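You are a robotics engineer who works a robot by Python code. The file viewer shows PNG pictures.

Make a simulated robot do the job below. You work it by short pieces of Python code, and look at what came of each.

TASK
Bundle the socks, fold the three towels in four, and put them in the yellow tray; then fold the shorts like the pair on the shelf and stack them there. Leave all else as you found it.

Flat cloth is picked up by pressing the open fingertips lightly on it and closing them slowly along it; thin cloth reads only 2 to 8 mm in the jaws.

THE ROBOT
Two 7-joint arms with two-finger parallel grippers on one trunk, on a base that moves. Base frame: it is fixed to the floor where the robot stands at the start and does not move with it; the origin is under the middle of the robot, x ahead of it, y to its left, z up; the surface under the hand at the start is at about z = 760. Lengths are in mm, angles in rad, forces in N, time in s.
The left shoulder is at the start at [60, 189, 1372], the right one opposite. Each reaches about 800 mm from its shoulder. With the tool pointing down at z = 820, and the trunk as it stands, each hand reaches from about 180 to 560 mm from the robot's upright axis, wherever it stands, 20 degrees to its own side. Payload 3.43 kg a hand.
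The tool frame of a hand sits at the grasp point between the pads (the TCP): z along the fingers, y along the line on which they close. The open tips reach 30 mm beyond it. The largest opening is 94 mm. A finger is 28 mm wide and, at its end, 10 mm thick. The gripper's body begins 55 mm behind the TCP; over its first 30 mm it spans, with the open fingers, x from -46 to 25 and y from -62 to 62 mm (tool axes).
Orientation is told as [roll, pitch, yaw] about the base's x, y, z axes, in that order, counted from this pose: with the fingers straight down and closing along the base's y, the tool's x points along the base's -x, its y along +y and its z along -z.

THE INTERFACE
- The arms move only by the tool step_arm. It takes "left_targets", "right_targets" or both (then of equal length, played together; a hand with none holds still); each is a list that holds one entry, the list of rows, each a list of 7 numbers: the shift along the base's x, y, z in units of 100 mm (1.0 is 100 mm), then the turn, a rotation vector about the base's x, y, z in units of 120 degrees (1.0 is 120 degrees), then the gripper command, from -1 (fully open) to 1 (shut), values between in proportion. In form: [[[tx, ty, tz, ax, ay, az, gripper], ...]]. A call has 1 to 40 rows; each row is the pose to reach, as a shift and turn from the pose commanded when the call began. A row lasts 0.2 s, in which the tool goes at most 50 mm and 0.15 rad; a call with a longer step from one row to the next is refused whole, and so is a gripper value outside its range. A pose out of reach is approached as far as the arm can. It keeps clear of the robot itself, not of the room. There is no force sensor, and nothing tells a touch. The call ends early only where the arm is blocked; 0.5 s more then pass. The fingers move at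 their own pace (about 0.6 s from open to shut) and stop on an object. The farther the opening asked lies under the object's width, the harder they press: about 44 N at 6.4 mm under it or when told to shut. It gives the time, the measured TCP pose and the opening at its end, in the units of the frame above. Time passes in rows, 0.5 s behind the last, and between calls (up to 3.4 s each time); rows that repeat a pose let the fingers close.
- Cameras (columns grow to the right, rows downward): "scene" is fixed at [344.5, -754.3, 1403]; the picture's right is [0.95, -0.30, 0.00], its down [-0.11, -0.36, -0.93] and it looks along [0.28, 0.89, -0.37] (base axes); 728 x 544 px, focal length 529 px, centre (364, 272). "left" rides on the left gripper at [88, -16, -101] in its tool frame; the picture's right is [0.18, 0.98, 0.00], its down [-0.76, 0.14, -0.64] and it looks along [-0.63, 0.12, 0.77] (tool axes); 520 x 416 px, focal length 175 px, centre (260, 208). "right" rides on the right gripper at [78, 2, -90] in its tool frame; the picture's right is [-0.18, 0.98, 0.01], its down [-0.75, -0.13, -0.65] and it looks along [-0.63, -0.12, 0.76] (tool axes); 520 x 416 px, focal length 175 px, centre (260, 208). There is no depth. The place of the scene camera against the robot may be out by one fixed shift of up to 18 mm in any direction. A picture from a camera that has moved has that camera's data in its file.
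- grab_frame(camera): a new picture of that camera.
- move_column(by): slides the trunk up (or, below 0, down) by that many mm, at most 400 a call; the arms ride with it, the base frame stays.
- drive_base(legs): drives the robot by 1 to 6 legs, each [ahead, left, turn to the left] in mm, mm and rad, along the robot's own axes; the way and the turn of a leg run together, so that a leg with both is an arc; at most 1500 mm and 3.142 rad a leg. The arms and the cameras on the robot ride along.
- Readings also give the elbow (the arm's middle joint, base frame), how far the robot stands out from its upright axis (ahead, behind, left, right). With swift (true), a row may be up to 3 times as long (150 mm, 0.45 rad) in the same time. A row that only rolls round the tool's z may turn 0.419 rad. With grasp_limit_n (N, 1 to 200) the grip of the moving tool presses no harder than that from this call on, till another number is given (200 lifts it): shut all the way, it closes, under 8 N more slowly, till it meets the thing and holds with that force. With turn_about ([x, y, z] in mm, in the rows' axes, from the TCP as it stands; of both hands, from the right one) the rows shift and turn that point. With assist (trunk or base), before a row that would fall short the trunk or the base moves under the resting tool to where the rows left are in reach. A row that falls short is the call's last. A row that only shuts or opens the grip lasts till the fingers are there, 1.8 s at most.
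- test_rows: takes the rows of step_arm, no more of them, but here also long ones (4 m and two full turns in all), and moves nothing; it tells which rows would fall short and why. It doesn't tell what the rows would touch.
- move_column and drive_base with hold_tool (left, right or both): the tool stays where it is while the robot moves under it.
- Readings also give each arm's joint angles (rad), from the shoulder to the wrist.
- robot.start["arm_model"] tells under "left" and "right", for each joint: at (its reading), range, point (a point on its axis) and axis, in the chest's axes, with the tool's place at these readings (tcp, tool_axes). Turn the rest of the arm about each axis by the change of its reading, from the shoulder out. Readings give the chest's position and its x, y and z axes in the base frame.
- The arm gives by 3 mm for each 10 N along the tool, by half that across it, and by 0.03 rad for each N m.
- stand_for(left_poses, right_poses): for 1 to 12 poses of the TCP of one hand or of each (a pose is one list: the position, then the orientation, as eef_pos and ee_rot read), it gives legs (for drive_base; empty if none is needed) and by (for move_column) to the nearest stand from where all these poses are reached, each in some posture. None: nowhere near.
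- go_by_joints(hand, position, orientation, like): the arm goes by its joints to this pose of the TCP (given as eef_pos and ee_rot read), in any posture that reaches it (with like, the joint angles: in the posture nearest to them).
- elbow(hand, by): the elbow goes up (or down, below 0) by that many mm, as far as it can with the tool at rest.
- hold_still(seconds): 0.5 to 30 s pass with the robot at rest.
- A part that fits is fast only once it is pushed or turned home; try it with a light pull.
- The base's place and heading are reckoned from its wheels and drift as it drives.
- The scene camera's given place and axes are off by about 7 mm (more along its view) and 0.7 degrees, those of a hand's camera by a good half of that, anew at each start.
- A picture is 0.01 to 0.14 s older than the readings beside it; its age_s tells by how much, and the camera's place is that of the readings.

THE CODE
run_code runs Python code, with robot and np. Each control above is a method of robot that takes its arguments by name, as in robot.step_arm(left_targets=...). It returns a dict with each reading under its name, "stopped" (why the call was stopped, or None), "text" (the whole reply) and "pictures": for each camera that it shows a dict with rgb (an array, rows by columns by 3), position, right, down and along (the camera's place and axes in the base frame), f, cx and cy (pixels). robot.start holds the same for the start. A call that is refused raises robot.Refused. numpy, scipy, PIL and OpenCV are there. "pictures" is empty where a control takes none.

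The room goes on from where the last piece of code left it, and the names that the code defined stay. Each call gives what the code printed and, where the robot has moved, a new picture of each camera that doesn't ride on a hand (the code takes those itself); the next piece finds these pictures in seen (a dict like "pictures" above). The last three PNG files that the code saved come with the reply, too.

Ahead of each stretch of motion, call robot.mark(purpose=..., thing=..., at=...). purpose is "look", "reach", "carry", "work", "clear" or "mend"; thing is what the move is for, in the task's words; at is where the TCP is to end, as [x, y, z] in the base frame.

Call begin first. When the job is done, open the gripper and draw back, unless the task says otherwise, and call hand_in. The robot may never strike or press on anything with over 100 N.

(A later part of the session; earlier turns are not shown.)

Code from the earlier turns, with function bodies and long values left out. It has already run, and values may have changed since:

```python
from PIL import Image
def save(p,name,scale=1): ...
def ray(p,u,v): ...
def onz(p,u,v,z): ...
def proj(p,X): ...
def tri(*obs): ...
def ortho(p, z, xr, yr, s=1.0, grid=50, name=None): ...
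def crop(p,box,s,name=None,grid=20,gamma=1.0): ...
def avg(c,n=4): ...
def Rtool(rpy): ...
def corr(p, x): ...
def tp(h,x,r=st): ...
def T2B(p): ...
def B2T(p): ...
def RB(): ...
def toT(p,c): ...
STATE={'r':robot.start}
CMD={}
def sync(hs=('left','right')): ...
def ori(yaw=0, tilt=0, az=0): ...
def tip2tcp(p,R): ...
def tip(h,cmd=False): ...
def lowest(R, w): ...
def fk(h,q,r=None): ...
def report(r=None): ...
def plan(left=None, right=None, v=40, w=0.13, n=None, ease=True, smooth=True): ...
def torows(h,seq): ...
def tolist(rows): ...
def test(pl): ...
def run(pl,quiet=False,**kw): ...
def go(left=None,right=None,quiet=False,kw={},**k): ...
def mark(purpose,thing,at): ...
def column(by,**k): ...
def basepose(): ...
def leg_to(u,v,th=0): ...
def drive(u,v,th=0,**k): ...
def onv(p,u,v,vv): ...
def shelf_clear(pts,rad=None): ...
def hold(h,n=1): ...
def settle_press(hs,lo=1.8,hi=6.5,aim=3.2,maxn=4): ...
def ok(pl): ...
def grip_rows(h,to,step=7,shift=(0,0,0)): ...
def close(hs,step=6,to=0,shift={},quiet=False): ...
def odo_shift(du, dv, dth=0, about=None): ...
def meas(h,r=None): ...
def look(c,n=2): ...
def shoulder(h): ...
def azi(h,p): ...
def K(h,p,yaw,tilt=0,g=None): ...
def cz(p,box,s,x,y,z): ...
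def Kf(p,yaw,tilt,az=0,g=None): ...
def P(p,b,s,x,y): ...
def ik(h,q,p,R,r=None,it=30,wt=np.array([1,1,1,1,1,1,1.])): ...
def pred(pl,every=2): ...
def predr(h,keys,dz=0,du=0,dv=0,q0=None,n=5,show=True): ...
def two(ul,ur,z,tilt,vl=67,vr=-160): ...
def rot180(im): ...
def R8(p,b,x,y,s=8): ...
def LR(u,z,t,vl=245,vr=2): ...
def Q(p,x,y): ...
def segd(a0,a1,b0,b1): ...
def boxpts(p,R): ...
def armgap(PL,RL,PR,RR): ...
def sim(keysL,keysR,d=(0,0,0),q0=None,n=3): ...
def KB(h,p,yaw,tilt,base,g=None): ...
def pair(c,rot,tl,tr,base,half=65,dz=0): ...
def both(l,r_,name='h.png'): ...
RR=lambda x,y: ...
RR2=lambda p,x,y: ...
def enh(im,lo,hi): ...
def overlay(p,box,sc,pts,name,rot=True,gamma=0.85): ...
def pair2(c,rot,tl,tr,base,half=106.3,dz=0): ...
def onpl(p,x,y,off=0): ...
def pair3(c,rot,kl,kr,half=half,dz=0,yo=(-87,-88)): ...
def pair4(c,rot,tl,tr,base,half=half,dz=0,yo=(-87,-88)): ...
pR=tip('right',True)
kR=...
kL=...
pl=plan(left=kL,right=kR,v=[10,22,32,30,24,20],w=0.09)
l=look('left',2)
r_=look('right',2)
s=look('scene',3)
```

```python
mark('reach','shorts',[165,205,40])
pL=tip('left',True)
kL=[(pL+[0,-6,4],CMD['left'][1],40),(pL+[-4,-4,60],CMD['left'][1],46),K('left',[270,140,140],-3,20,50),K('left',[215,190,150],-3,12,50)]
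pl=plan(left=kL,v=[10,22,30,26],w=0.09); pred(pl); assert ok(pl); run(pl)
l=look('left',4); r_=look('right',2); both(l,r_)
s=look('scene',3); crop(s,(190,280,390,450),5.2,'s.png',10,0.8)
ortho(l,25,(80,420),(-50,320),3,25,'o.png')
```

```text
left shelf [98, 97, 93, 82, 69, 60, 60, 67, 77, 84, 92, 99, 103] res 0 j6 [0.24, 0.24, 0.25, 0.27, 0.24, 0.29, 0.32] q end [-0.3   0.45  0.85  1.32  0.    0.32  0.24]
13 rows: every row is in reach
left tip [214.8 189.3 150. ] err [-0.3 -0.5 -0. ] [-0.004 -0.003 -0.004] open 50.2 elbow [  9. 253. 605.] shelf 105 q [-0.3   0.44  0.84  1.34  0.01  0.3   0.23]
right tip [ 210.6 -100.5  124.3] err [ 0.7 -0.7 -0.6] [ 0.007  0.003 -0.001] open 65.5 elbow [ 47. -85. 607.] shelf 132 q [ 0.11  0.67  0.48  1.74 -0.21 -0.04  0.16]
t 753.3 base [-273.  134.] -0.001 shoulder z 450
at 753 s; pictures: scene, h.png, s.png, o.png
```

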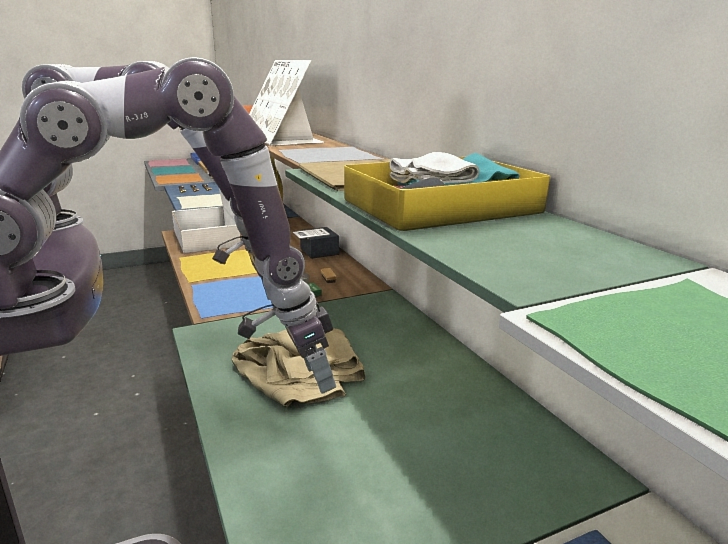

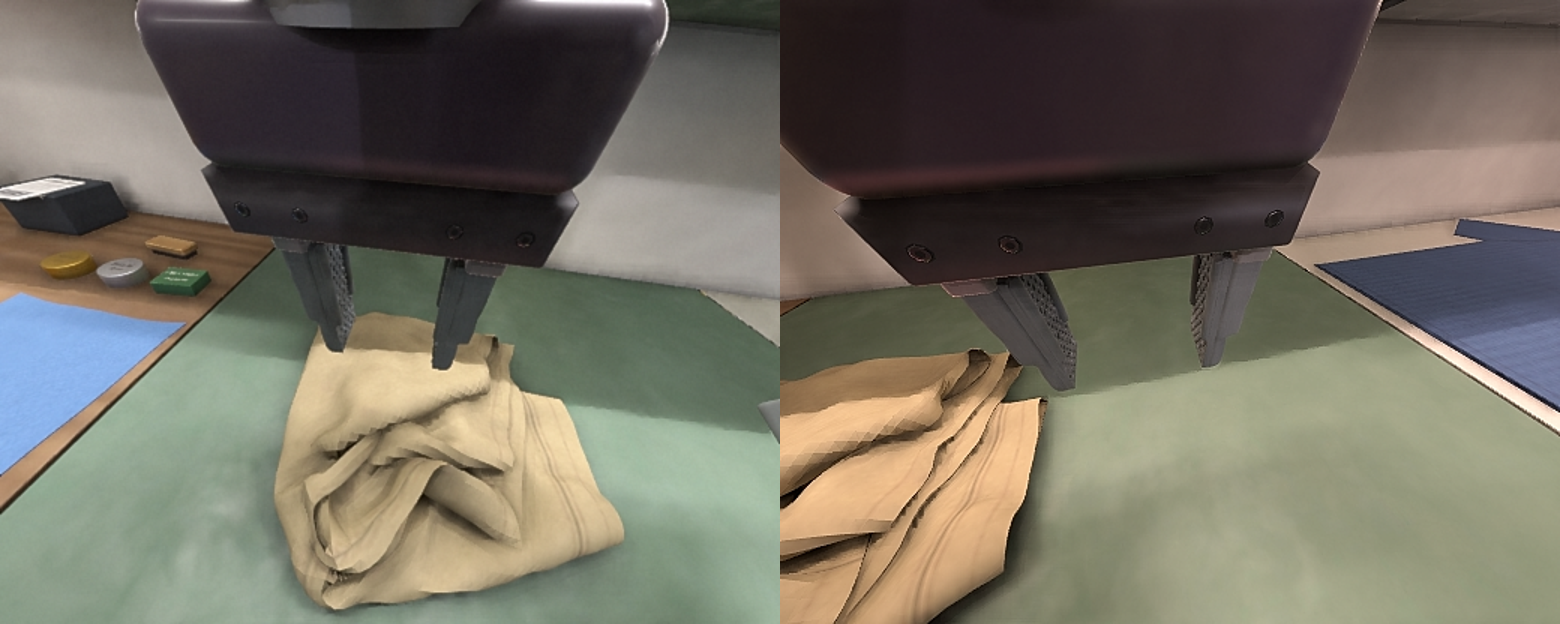

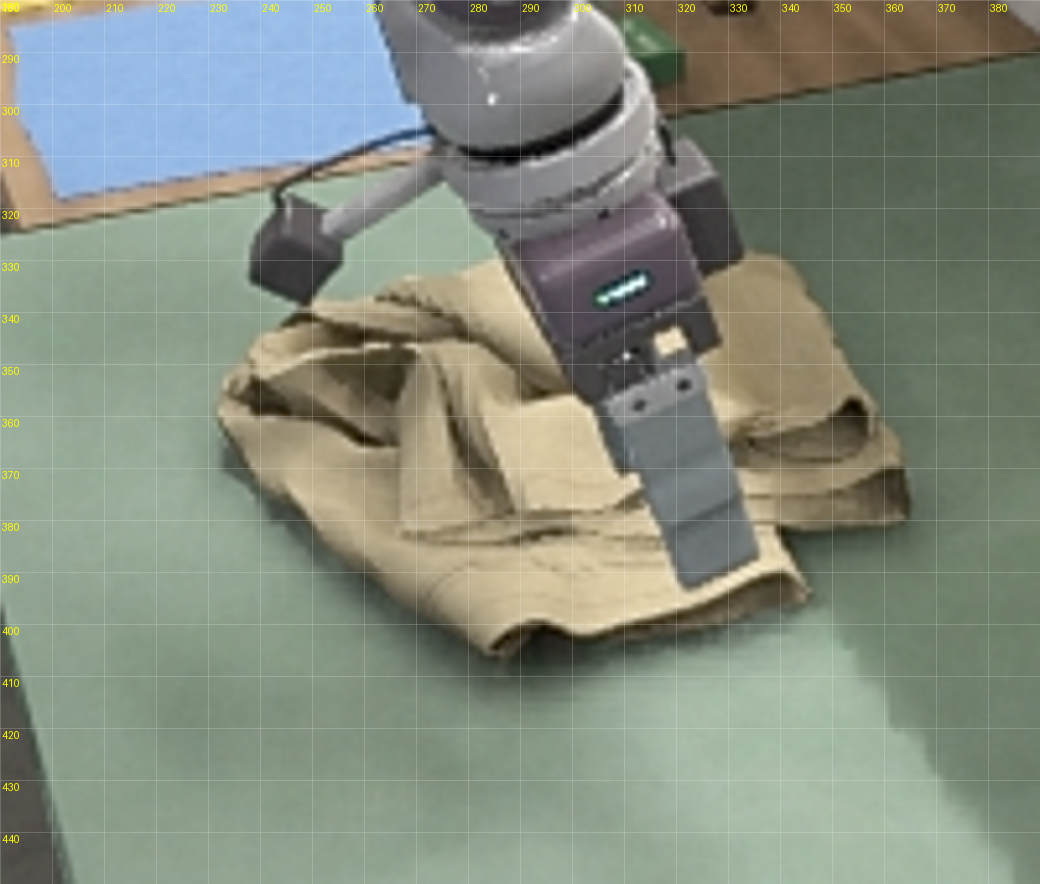

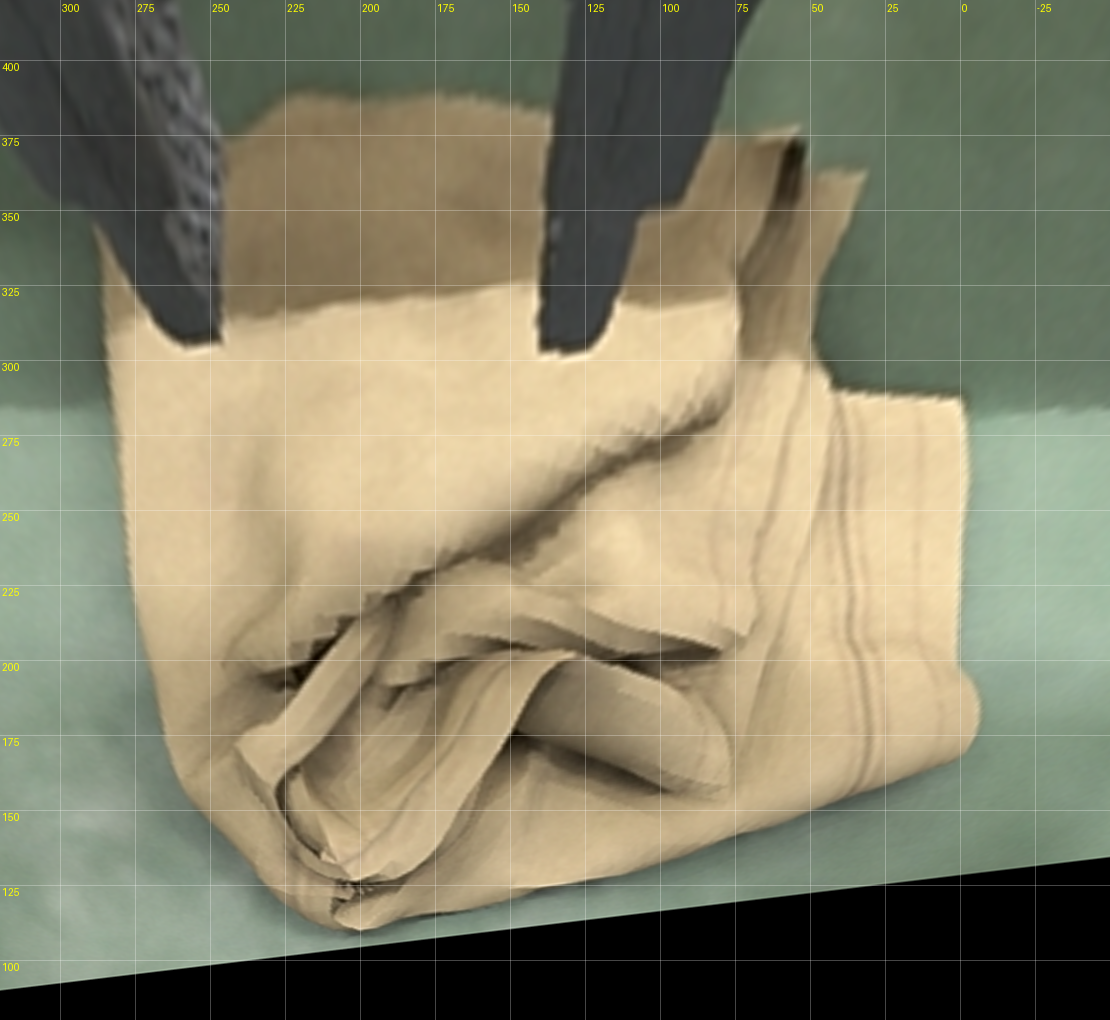

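```python
lA=l
kL=[K('left',[150,222,92],35,10,40)]
pl=plan(left=kL,v=24,w=0.1); pred(pl); assert ok(pl); run(pl)
l=look('left',4)
ims=[ortho(p,z,(90,220),(160,290),4,10) for z in(25,42) for p in(lA,l)]
W,H=ims[0].size; im=Image.new('RGB',(2*W,2*H))
for i,a in enumerate(ims): im.paste(a,((i%2)*W,(i//2)*H))
im.save('o.png'); print(lA['position'],l['position'])
crop(l,(170,50,370,220),5.5,None,0,0.9).rotate(180).save('l.png')
```

```text
left shelf [107, 115, 125, 135, 144, 154, 164, 171, 175] res 0 j6 [0.3, 0.24, 0.18, 0.13, 0.09] q end [-0.27  0.44  1.    1.44  0.    0.09  0.88]
9 rows: every row is in reach
left tip [149.7 222.1  92. ] err [-0.3  0.1 -0. ] [-0.001  0.    -0.001] open 40.3 elbow [  9. 261. 582.] shelf 177 q [-0.27  0.43  1.    1.45  0.02  0.08  0.86]
right tip [ 210.6 -100.5  124.3] err [ 0.7 -0.7 -0.6] [ 0.007  0.003 -0.001] open 65.5 elbow [ 47. -85. 607.] shelf 132 q [ 0.11  0.67  0.48  1.74 -0.21 -0.04  0.16]
t 755.5 base [-273.  134.] -0.001 shoulder z 450
[103.312 187.975 262.209] [ 65.526 166.827 213.873]
at 755 s; pictures: scene, o.png, l.png
```

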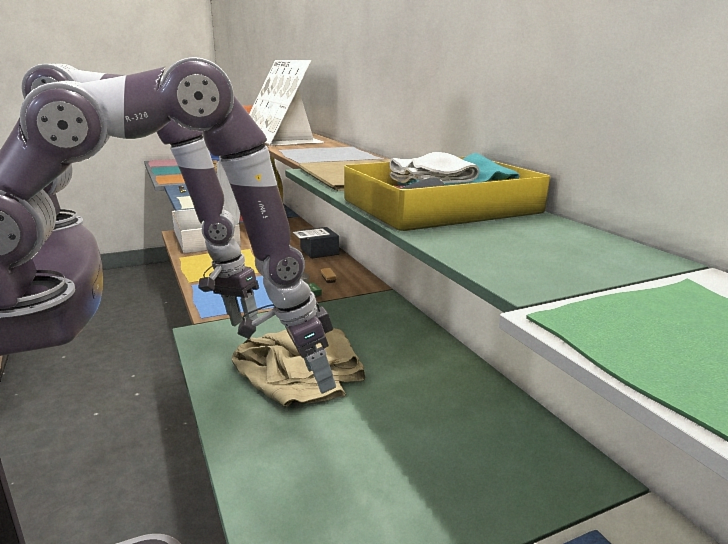

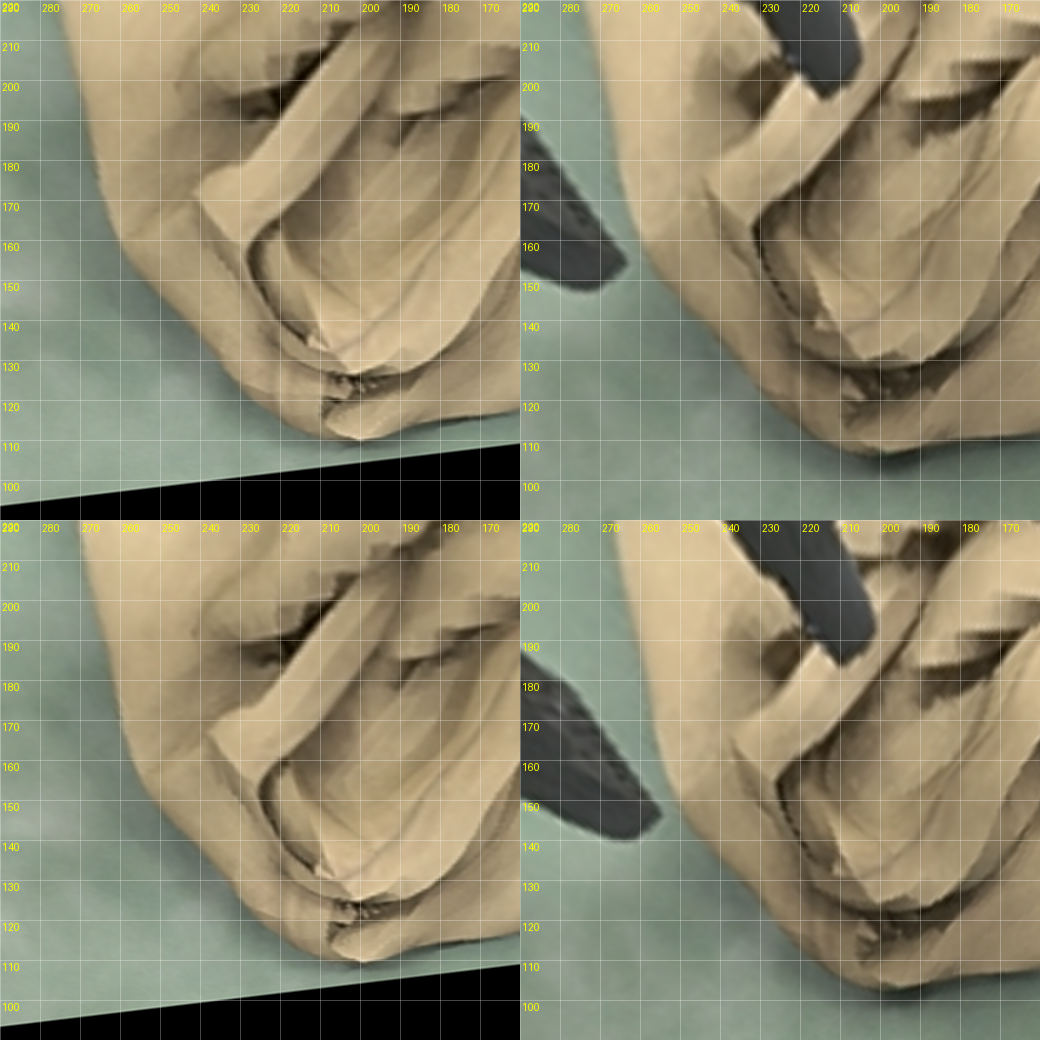

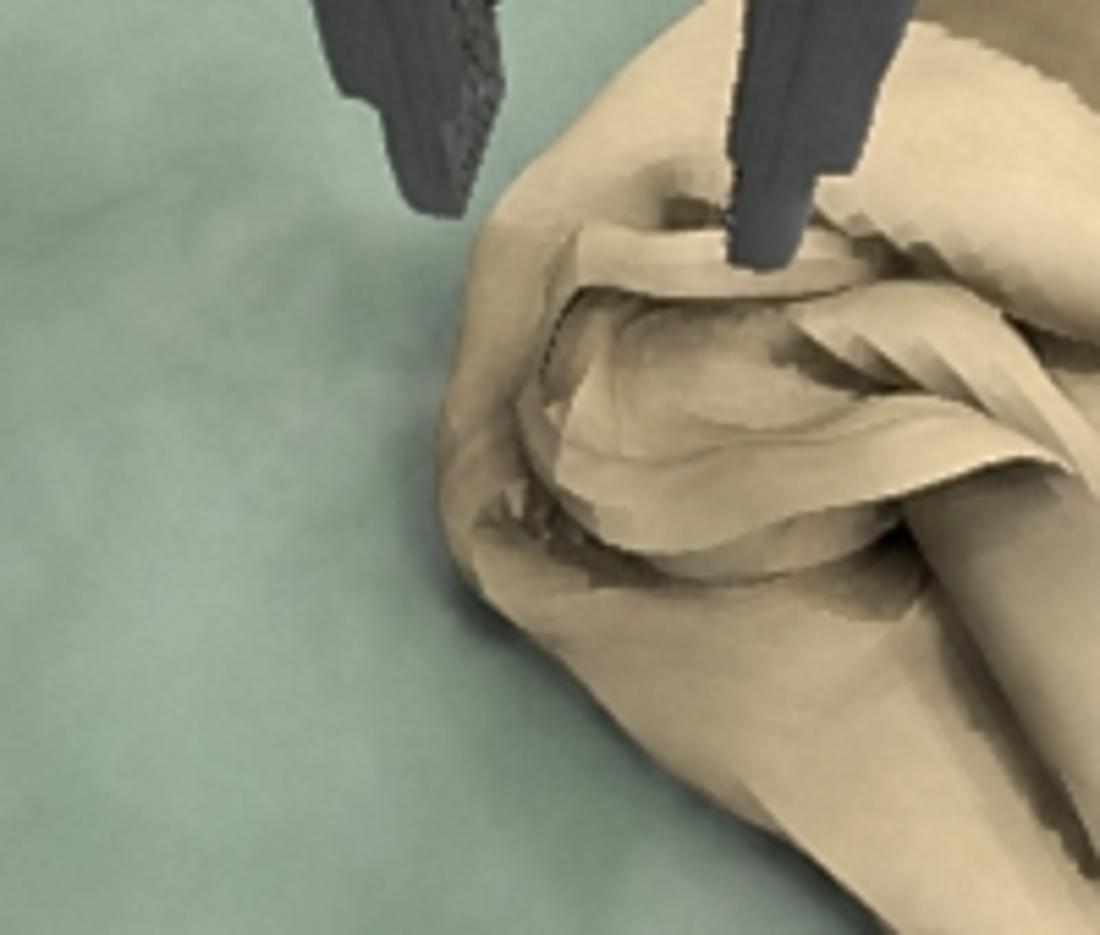

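```python
import inspect
report()
```

```text
left tip [149.7 222.1  92. ] err [-0.3  0.1 -0. ] [-0.001  0.    -0.001] open 40.3 elbow [  9. 261. 582.] shelf 177 q [-0.27  0.43  1.    1.45  0.02  0.08  0.86]
right tip [ 210.6 -100.5  124.3] err [ 0.7 -0.7 -0.6] [ 0.007  0.003 -0.001] open 65.5 elbow [ 47. -85. 607.] shelf 132 q [ 0.11  0.67  0.48  1.74 -0.21 -0.04  0.16]
t 755.5 base [-273.  134.] -0.001 shoulder z 450
at 755 s; pictures: none, as the robot has not moved
```

```python
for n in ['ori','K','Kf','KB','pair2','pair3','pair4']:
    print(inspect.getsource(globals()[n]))
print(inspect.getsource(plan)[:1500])
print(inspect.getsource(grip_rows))
l=look('left',3); r_=look('right',3); both(l,r_)
sc=toT(avg('scene',3),'scene')
crop(sc,(60,180,460,480),3.5,'s.png',grid=0)
ortho(l,15,(60,420),(-40,340),2.6,50,'o.png')
```

```text
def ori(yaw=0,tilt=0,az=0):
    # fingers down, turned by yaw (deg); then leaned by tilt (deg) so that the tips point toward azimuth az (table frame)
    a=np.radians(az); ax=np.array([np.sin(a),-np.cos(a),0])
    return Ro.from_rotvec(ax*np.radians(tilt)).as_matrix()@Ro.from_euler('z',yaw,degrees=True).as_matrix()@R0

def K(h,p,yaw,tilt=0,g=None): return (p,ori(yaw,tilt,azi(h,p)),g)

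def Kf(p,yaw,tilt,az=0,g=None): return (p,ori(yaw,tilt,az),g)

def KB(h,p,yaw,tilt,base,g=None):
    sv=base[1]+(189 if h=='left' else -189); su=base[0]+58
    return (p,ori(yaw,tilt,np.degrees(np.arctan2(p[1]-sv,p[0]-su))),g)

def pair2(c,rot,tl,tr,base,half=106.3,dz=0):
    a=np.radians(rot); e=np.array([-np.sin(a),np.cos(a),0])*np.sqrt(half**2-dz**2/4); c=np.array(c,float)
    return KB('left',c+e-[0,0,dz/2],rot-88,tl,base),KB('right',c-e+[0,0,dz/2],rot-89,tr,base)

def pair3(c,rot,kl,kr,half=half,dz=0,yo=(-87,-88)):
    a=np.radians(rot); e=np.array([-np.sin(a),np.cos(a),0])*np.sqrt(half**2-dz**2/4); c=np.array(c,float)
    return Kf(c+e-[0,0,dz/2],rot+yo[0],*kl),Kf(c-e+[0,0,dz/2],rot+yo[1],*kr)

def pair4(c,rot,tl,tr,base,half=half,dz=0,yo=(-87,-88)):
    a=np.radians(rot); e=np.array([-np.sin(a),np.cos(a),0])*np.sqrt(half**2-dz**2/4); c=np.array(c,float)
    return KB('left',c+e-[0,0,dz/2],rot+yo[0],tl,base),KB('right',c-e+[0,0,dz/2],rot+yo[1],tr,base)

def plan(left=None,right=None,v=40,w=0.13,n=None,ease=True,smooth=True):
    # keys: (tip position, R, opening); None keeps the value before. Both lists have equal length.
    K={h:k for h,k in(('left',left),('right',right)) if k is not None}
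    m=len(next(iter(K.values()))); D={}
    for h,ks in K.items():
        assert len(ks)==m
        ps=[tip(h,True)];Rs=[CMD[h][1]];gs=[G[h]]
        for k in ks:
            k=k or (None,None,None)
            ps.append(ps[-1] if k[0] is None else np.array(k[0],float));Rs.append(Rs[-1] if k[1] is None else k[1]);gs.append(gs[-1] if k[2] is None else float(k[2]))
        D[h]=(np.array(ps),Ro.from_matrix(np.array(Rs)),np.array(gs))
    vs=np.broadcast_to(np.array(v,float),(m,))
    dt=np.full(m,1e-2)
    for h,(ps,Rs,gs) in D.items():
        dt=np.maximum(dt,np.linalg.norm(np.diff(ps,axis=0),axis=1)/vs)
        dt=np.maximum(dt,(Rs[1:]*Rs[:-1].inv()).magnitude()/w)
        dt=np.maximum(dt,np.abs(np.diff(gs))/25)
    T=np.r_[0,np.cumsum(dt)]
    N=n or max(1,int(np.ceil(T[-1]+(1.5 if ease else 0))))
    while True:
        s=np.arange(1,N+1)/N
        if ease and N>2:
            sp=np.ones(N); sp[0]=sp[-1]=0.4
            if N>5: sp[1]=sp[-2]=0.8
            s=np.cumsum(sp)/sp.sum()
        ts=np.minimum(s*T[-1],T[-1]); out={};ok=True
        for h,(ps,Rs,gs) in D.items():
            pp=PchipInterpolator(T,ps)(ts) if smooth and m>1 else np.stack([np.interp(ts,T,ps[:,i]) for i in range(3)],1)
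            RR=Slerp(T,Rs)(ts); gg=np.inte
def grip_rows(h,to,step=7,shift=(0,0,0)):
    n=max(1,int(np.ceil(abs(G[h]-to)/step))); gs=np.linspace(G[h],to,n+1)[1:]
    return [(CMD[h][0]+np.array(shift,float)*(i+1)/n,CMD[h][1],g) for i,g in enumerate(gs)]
at 755 s; pictures: h.png, s.png, o.png
```

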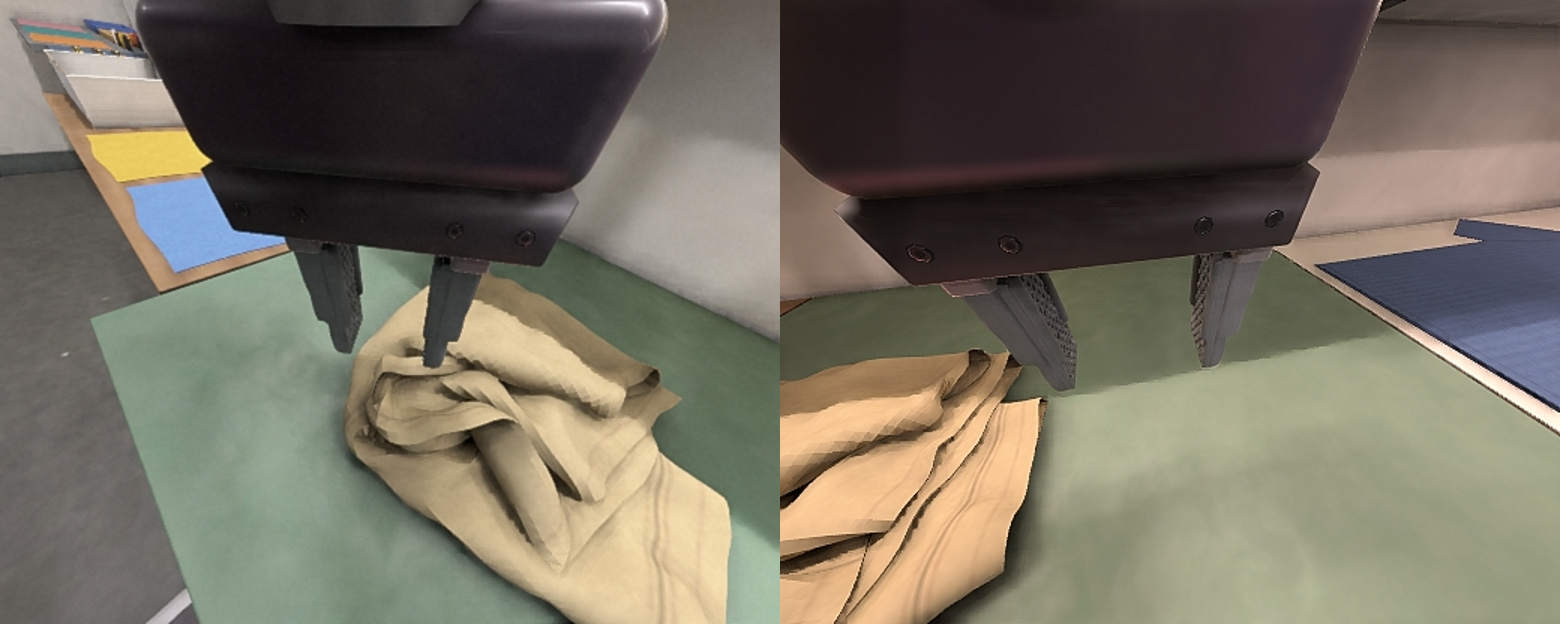

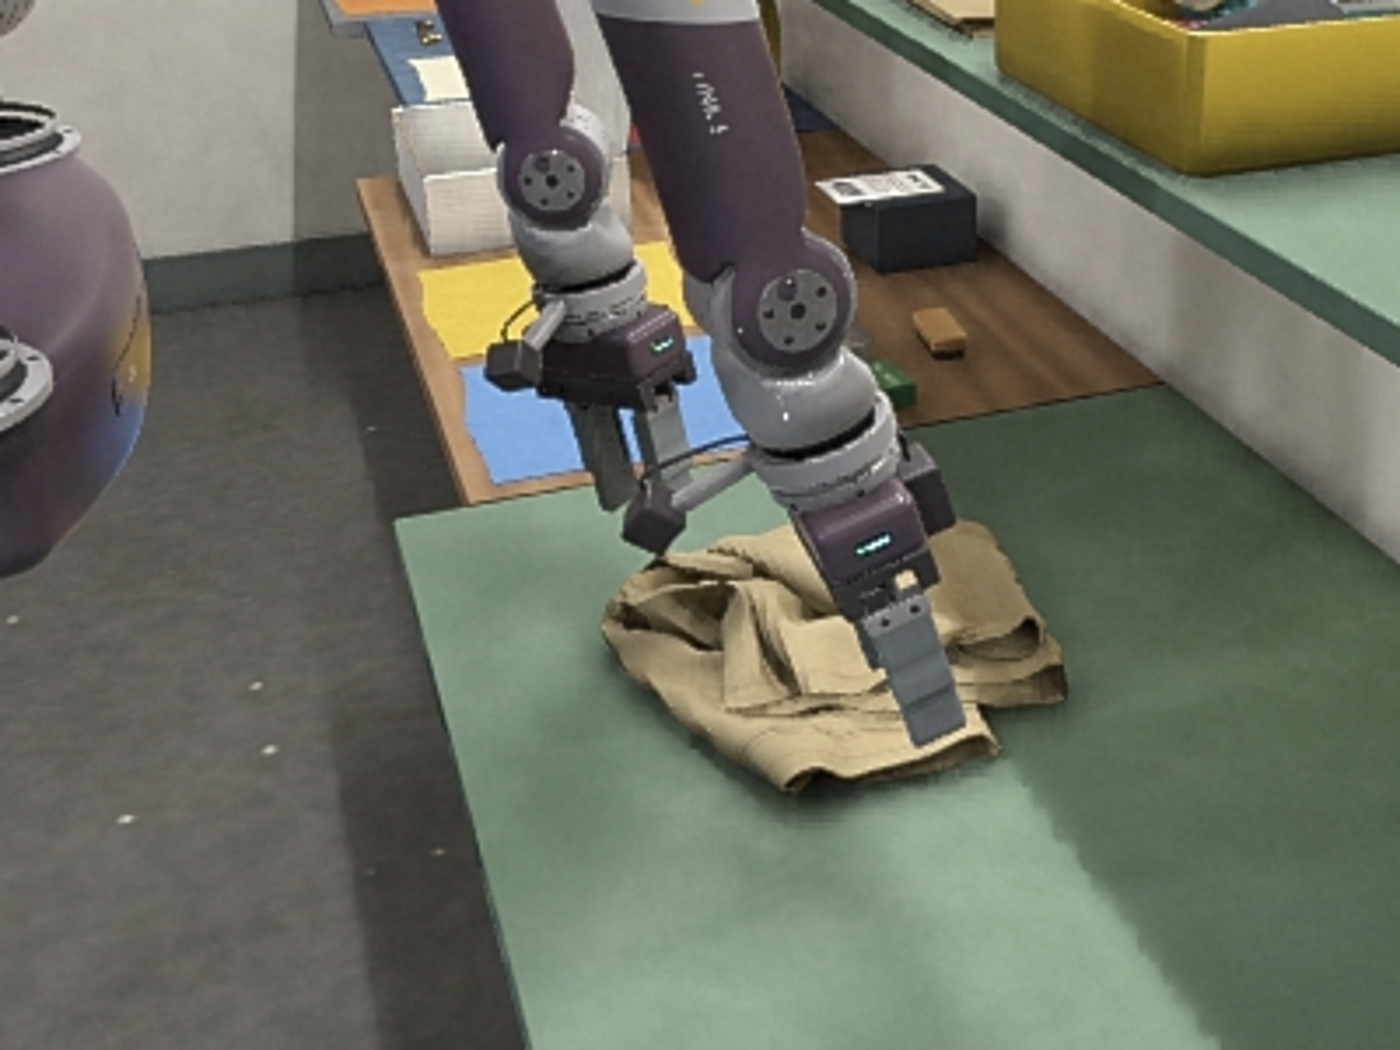

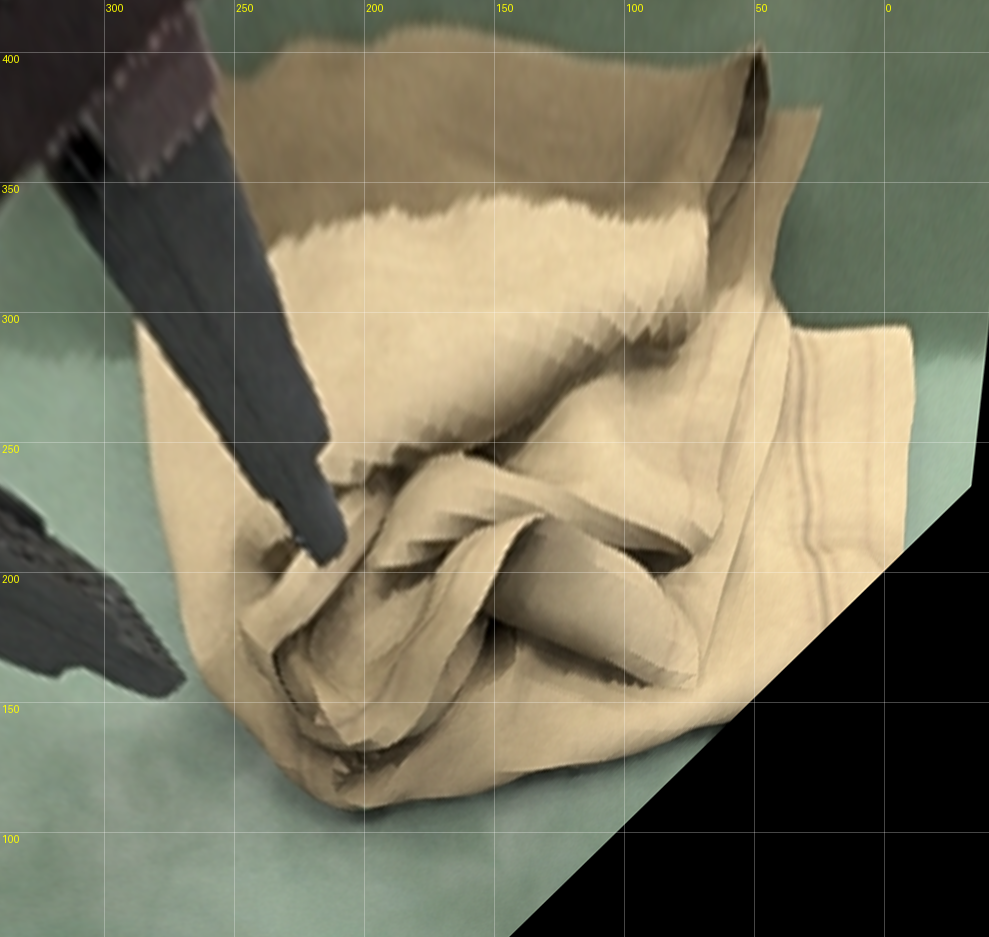

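```python
im=Image.fromarray(l['rgb']).rotate(180).crop((200,170,470,400)).resize((1350,1150),Image.BICUBIC); im.save('a.png')
ortho(l,35,(80,260),(120,320),5.5,20,'o.png')
print(l['position'])
print(STATE['r']['text'][:600])
```

```text
[ 65.526 166.827 213.873]
time_s: 755.5
left_eef_pos: [404.5, 349.1, 884.5]
left_ee_rot: [-0.136, -0.11, 0.75]
left_opening: 40.3
left_joint angles: [-0.271, 0.431, 0.998, 1.454, 0.019, 0.084, 0.86]
left_elbow: [265.0, 368.0, 1339.8]
right_eef_pos: [504.5, 36.3, 911.2]
right_ee_rot: [-0.009, -0.275, 0.08]
right_opening: 65.5
right_joint angles: [0.112, 0.67, 0.485, 1.742, -0.211, -0.035, 0.157]
right_elbow: [347.9, 31.2, 1364.0]
left joints allow a turn about the tool's z of: [6.283, -4.887]
trunk travel left (down, up): [-779.0, 211.0]
robot x, y, heading: [1.9, 205.2, 0.132]
stands out: [500.0, 260.0, 270.0, 280.0]
c
at 755 s; pictures: a.png, o.png
```

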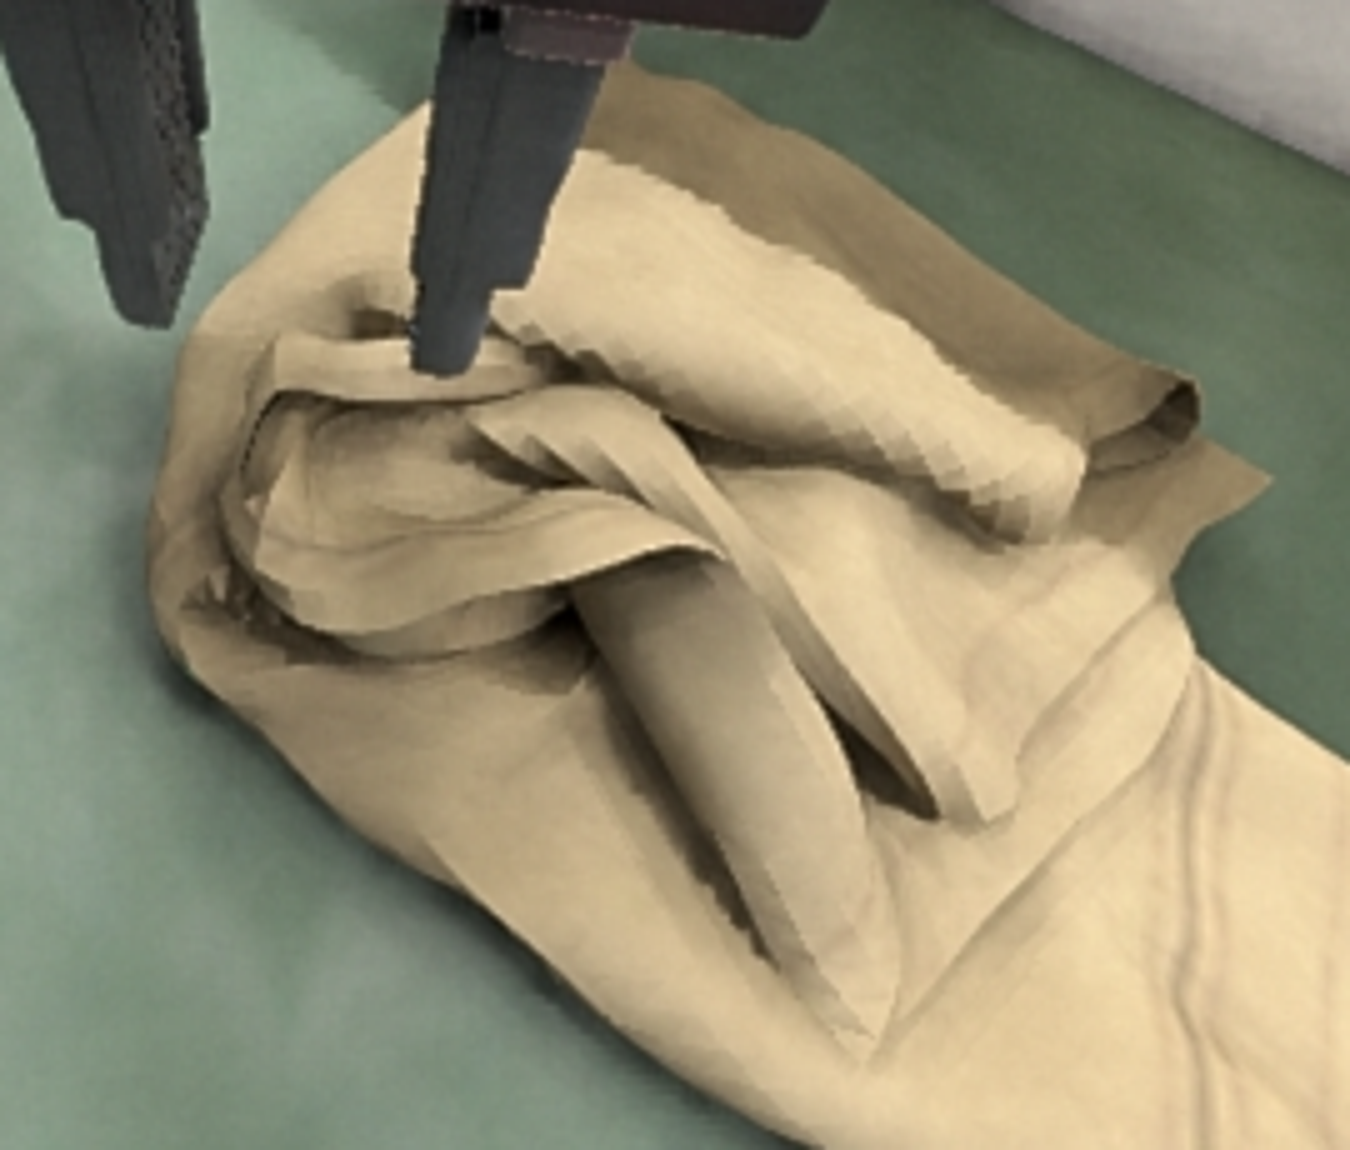

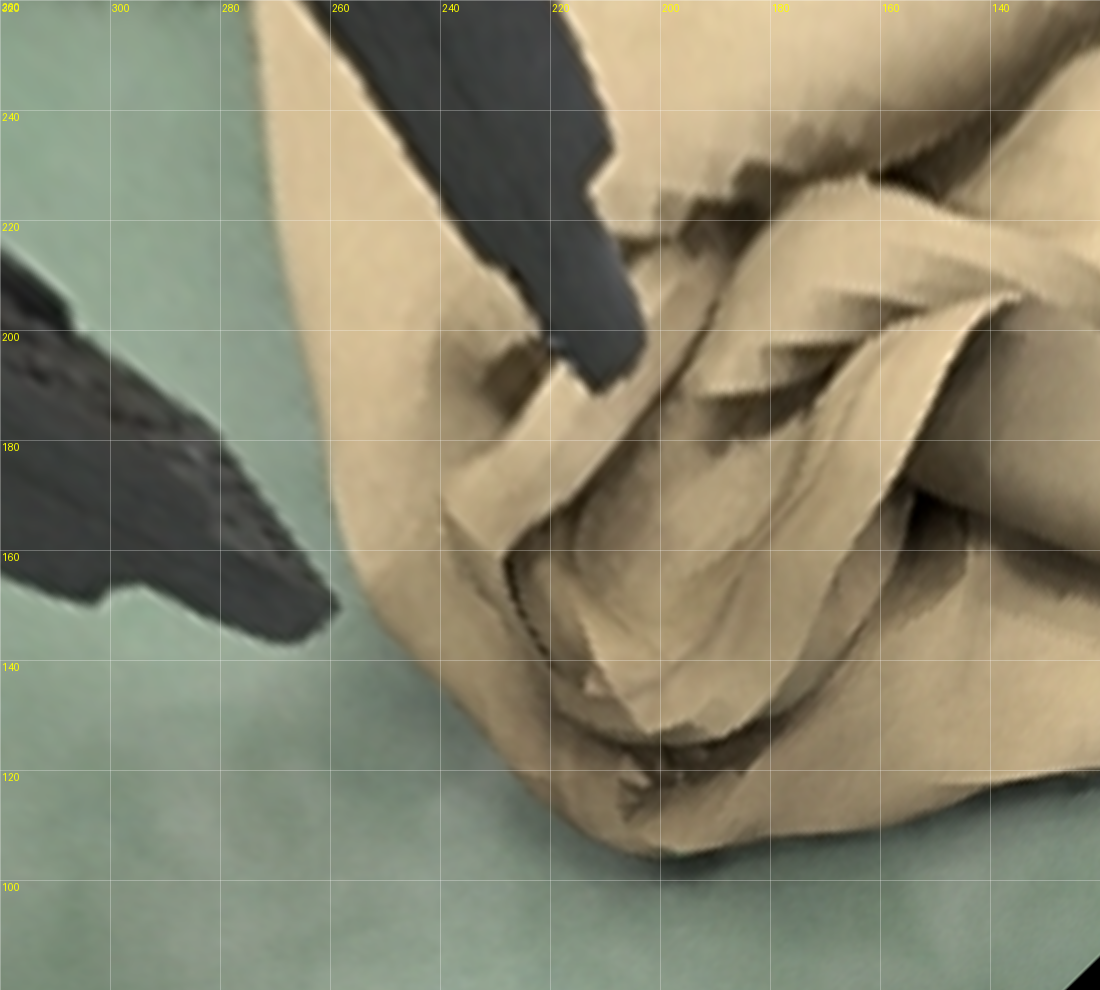

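```python
mark('reach','shorts',(141,219,50))
pl=plan(left=[K('left',(142,220,56),43,8,40),K('left',(141,219,21),43,8,40)],v=[30,16])
pred(pl)
if ok(pl): run(pl)
l=look('left',3)
Image.fromarray(l['rgb']).rotate(180).crop((150,120,470,400)).resize((1280,1120),Image.BICUBIC).save('a.png')
sc=toT(avg('scene',3),'scene'); crop(sc,(200,280,400,430),6,'s.png',grid=0)
```

```text
left shelf [179, 181, 184, 185, 185] res 0 j6 [0.08, 0.05, 0.03] q end [-0.29  0.68  1.01  1.28  0.01  0.03  1.03]
5 rows: every row is in reach
left tip [140.9 218.3  21.6] err [-0.1 -0.8  0.6] [ 0.003  0.001 -0.002] open 40.3 elbow [ 30. 250. 522.] shelf 187 q [-0.29  0.66  1.03  1.28 -0.08  0.04  1.11]
right tip [ 210.6 -100.5  124.4] err [ 0.7 -0.7 -0.5] [ 0.007  0.003 -0.001] open 65.5 elbow [ 47. -85. 607.] shelf 132 q [ 0.11  0.67  0.48  1.74 -0.21 -0.04  0.16]
t 756.7 base [-273.  134.] -0.001 shoulder z 450
at 757 s; pictures: scene, a.png, s.png
```

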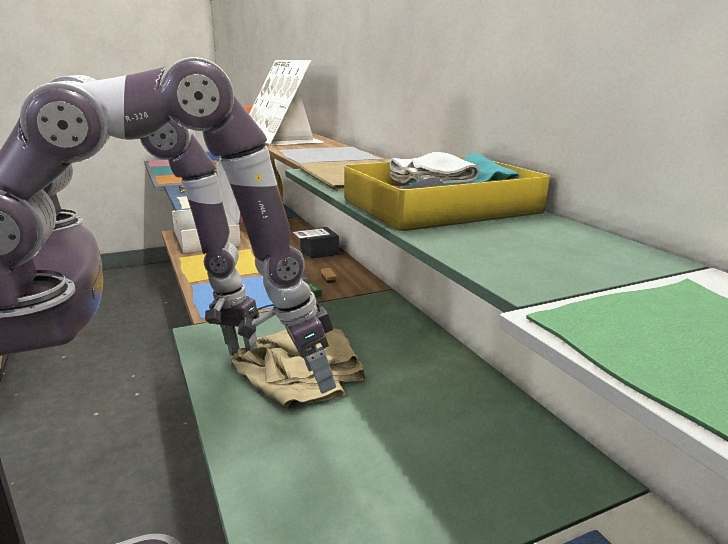

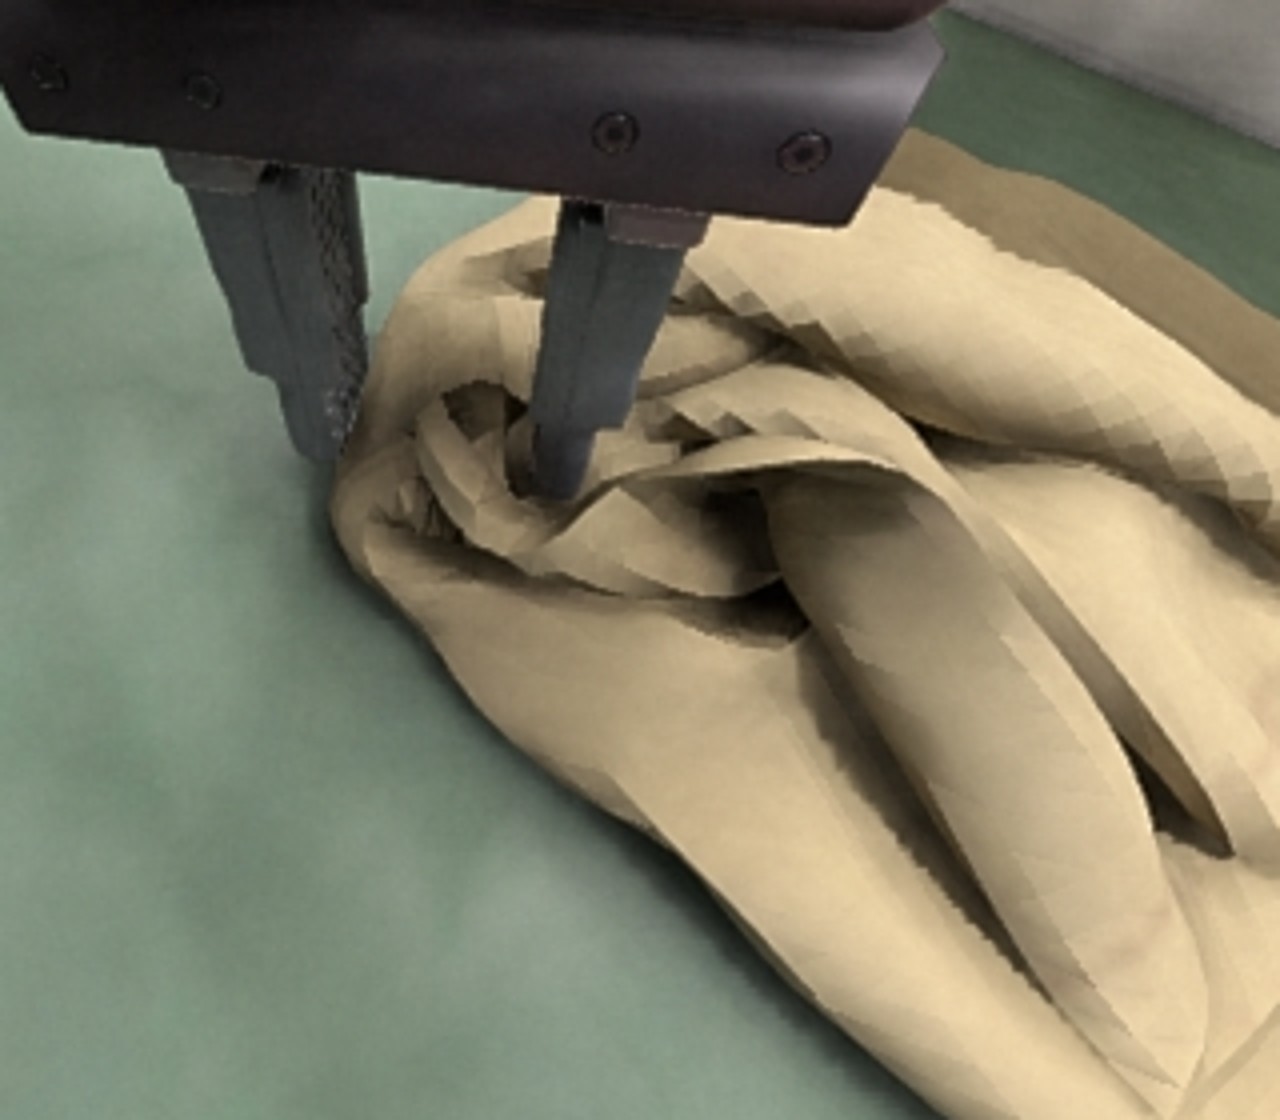

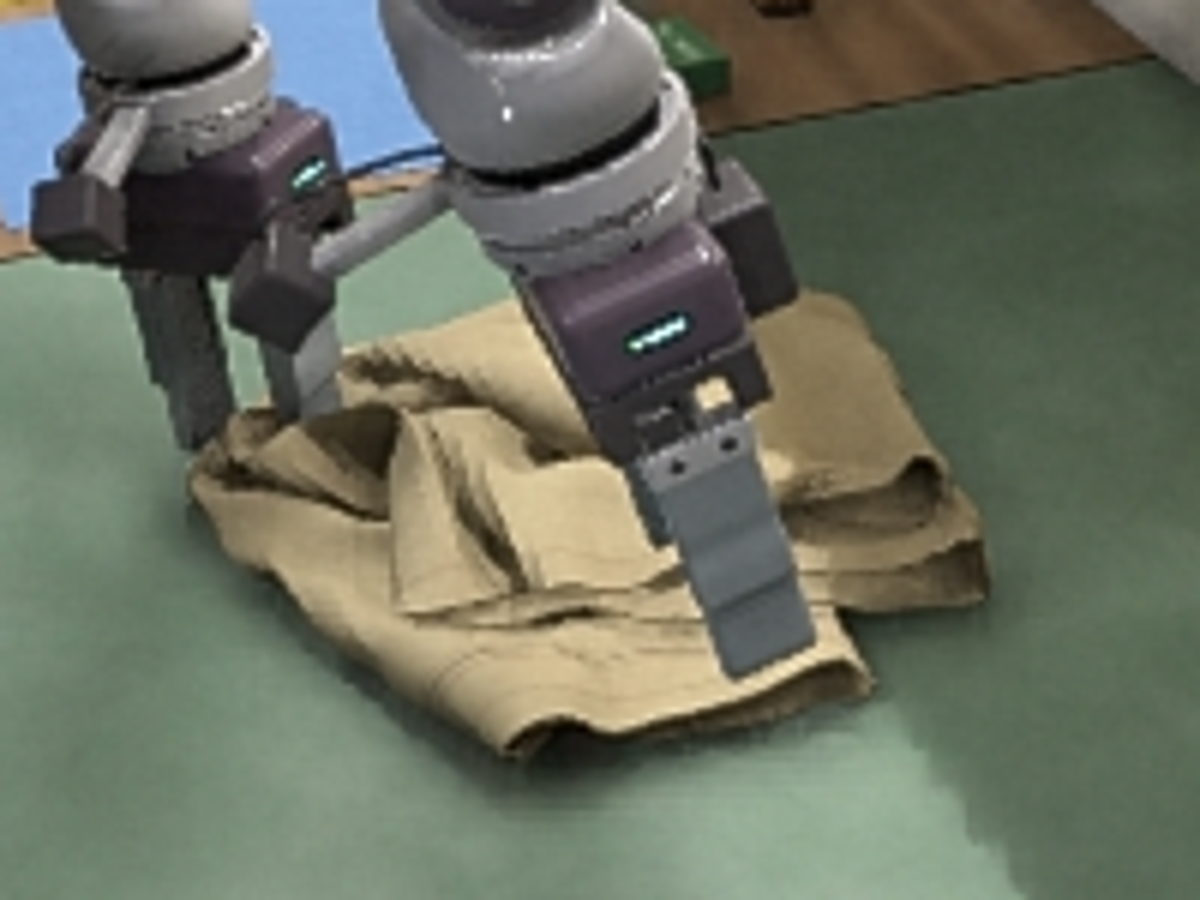

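```python
go(left=[(tip('left',True)-[0,0,4],None,None)],v=10,ease=False,quiet=True)
close(['left'],step=6)
l=look('left',3)
Image.fromarray(l['rgb']).rotate(180).crop((150,120,470,400)).resize((1280,1120),Image.BICUBIC).save('a.png')
sc=toT(avg('scene',3),'scene'); crop(sc,(200,280,400,430),6,'s.png',grid=0)
```

```text
left tip [141.1 218.4  17.8] err [ 0.2 -0.7  0.8] [ 0.004  0.004 -0.002] open 7.0 elbow [ 31. 250. 518.] shelf 186 q [-0.29  0.68  1.02  1.26 -0.07  0.04  1.11]
right tip [ 210.6 -100.5  124.4] err [ 0.7 -0.7 -0.5] [ 0.007  0.003 -0.001] open 65.5 elbow [ 47. -85. 607.] shelf 132 q [ 0.11  0.67  0.48  1.74 -0.21 -0.04  0.16]
t 764.9 base [-273.  134.] -0.001 shoulder z 450
at 765 s; pictures: scene, a.png, s.png
```

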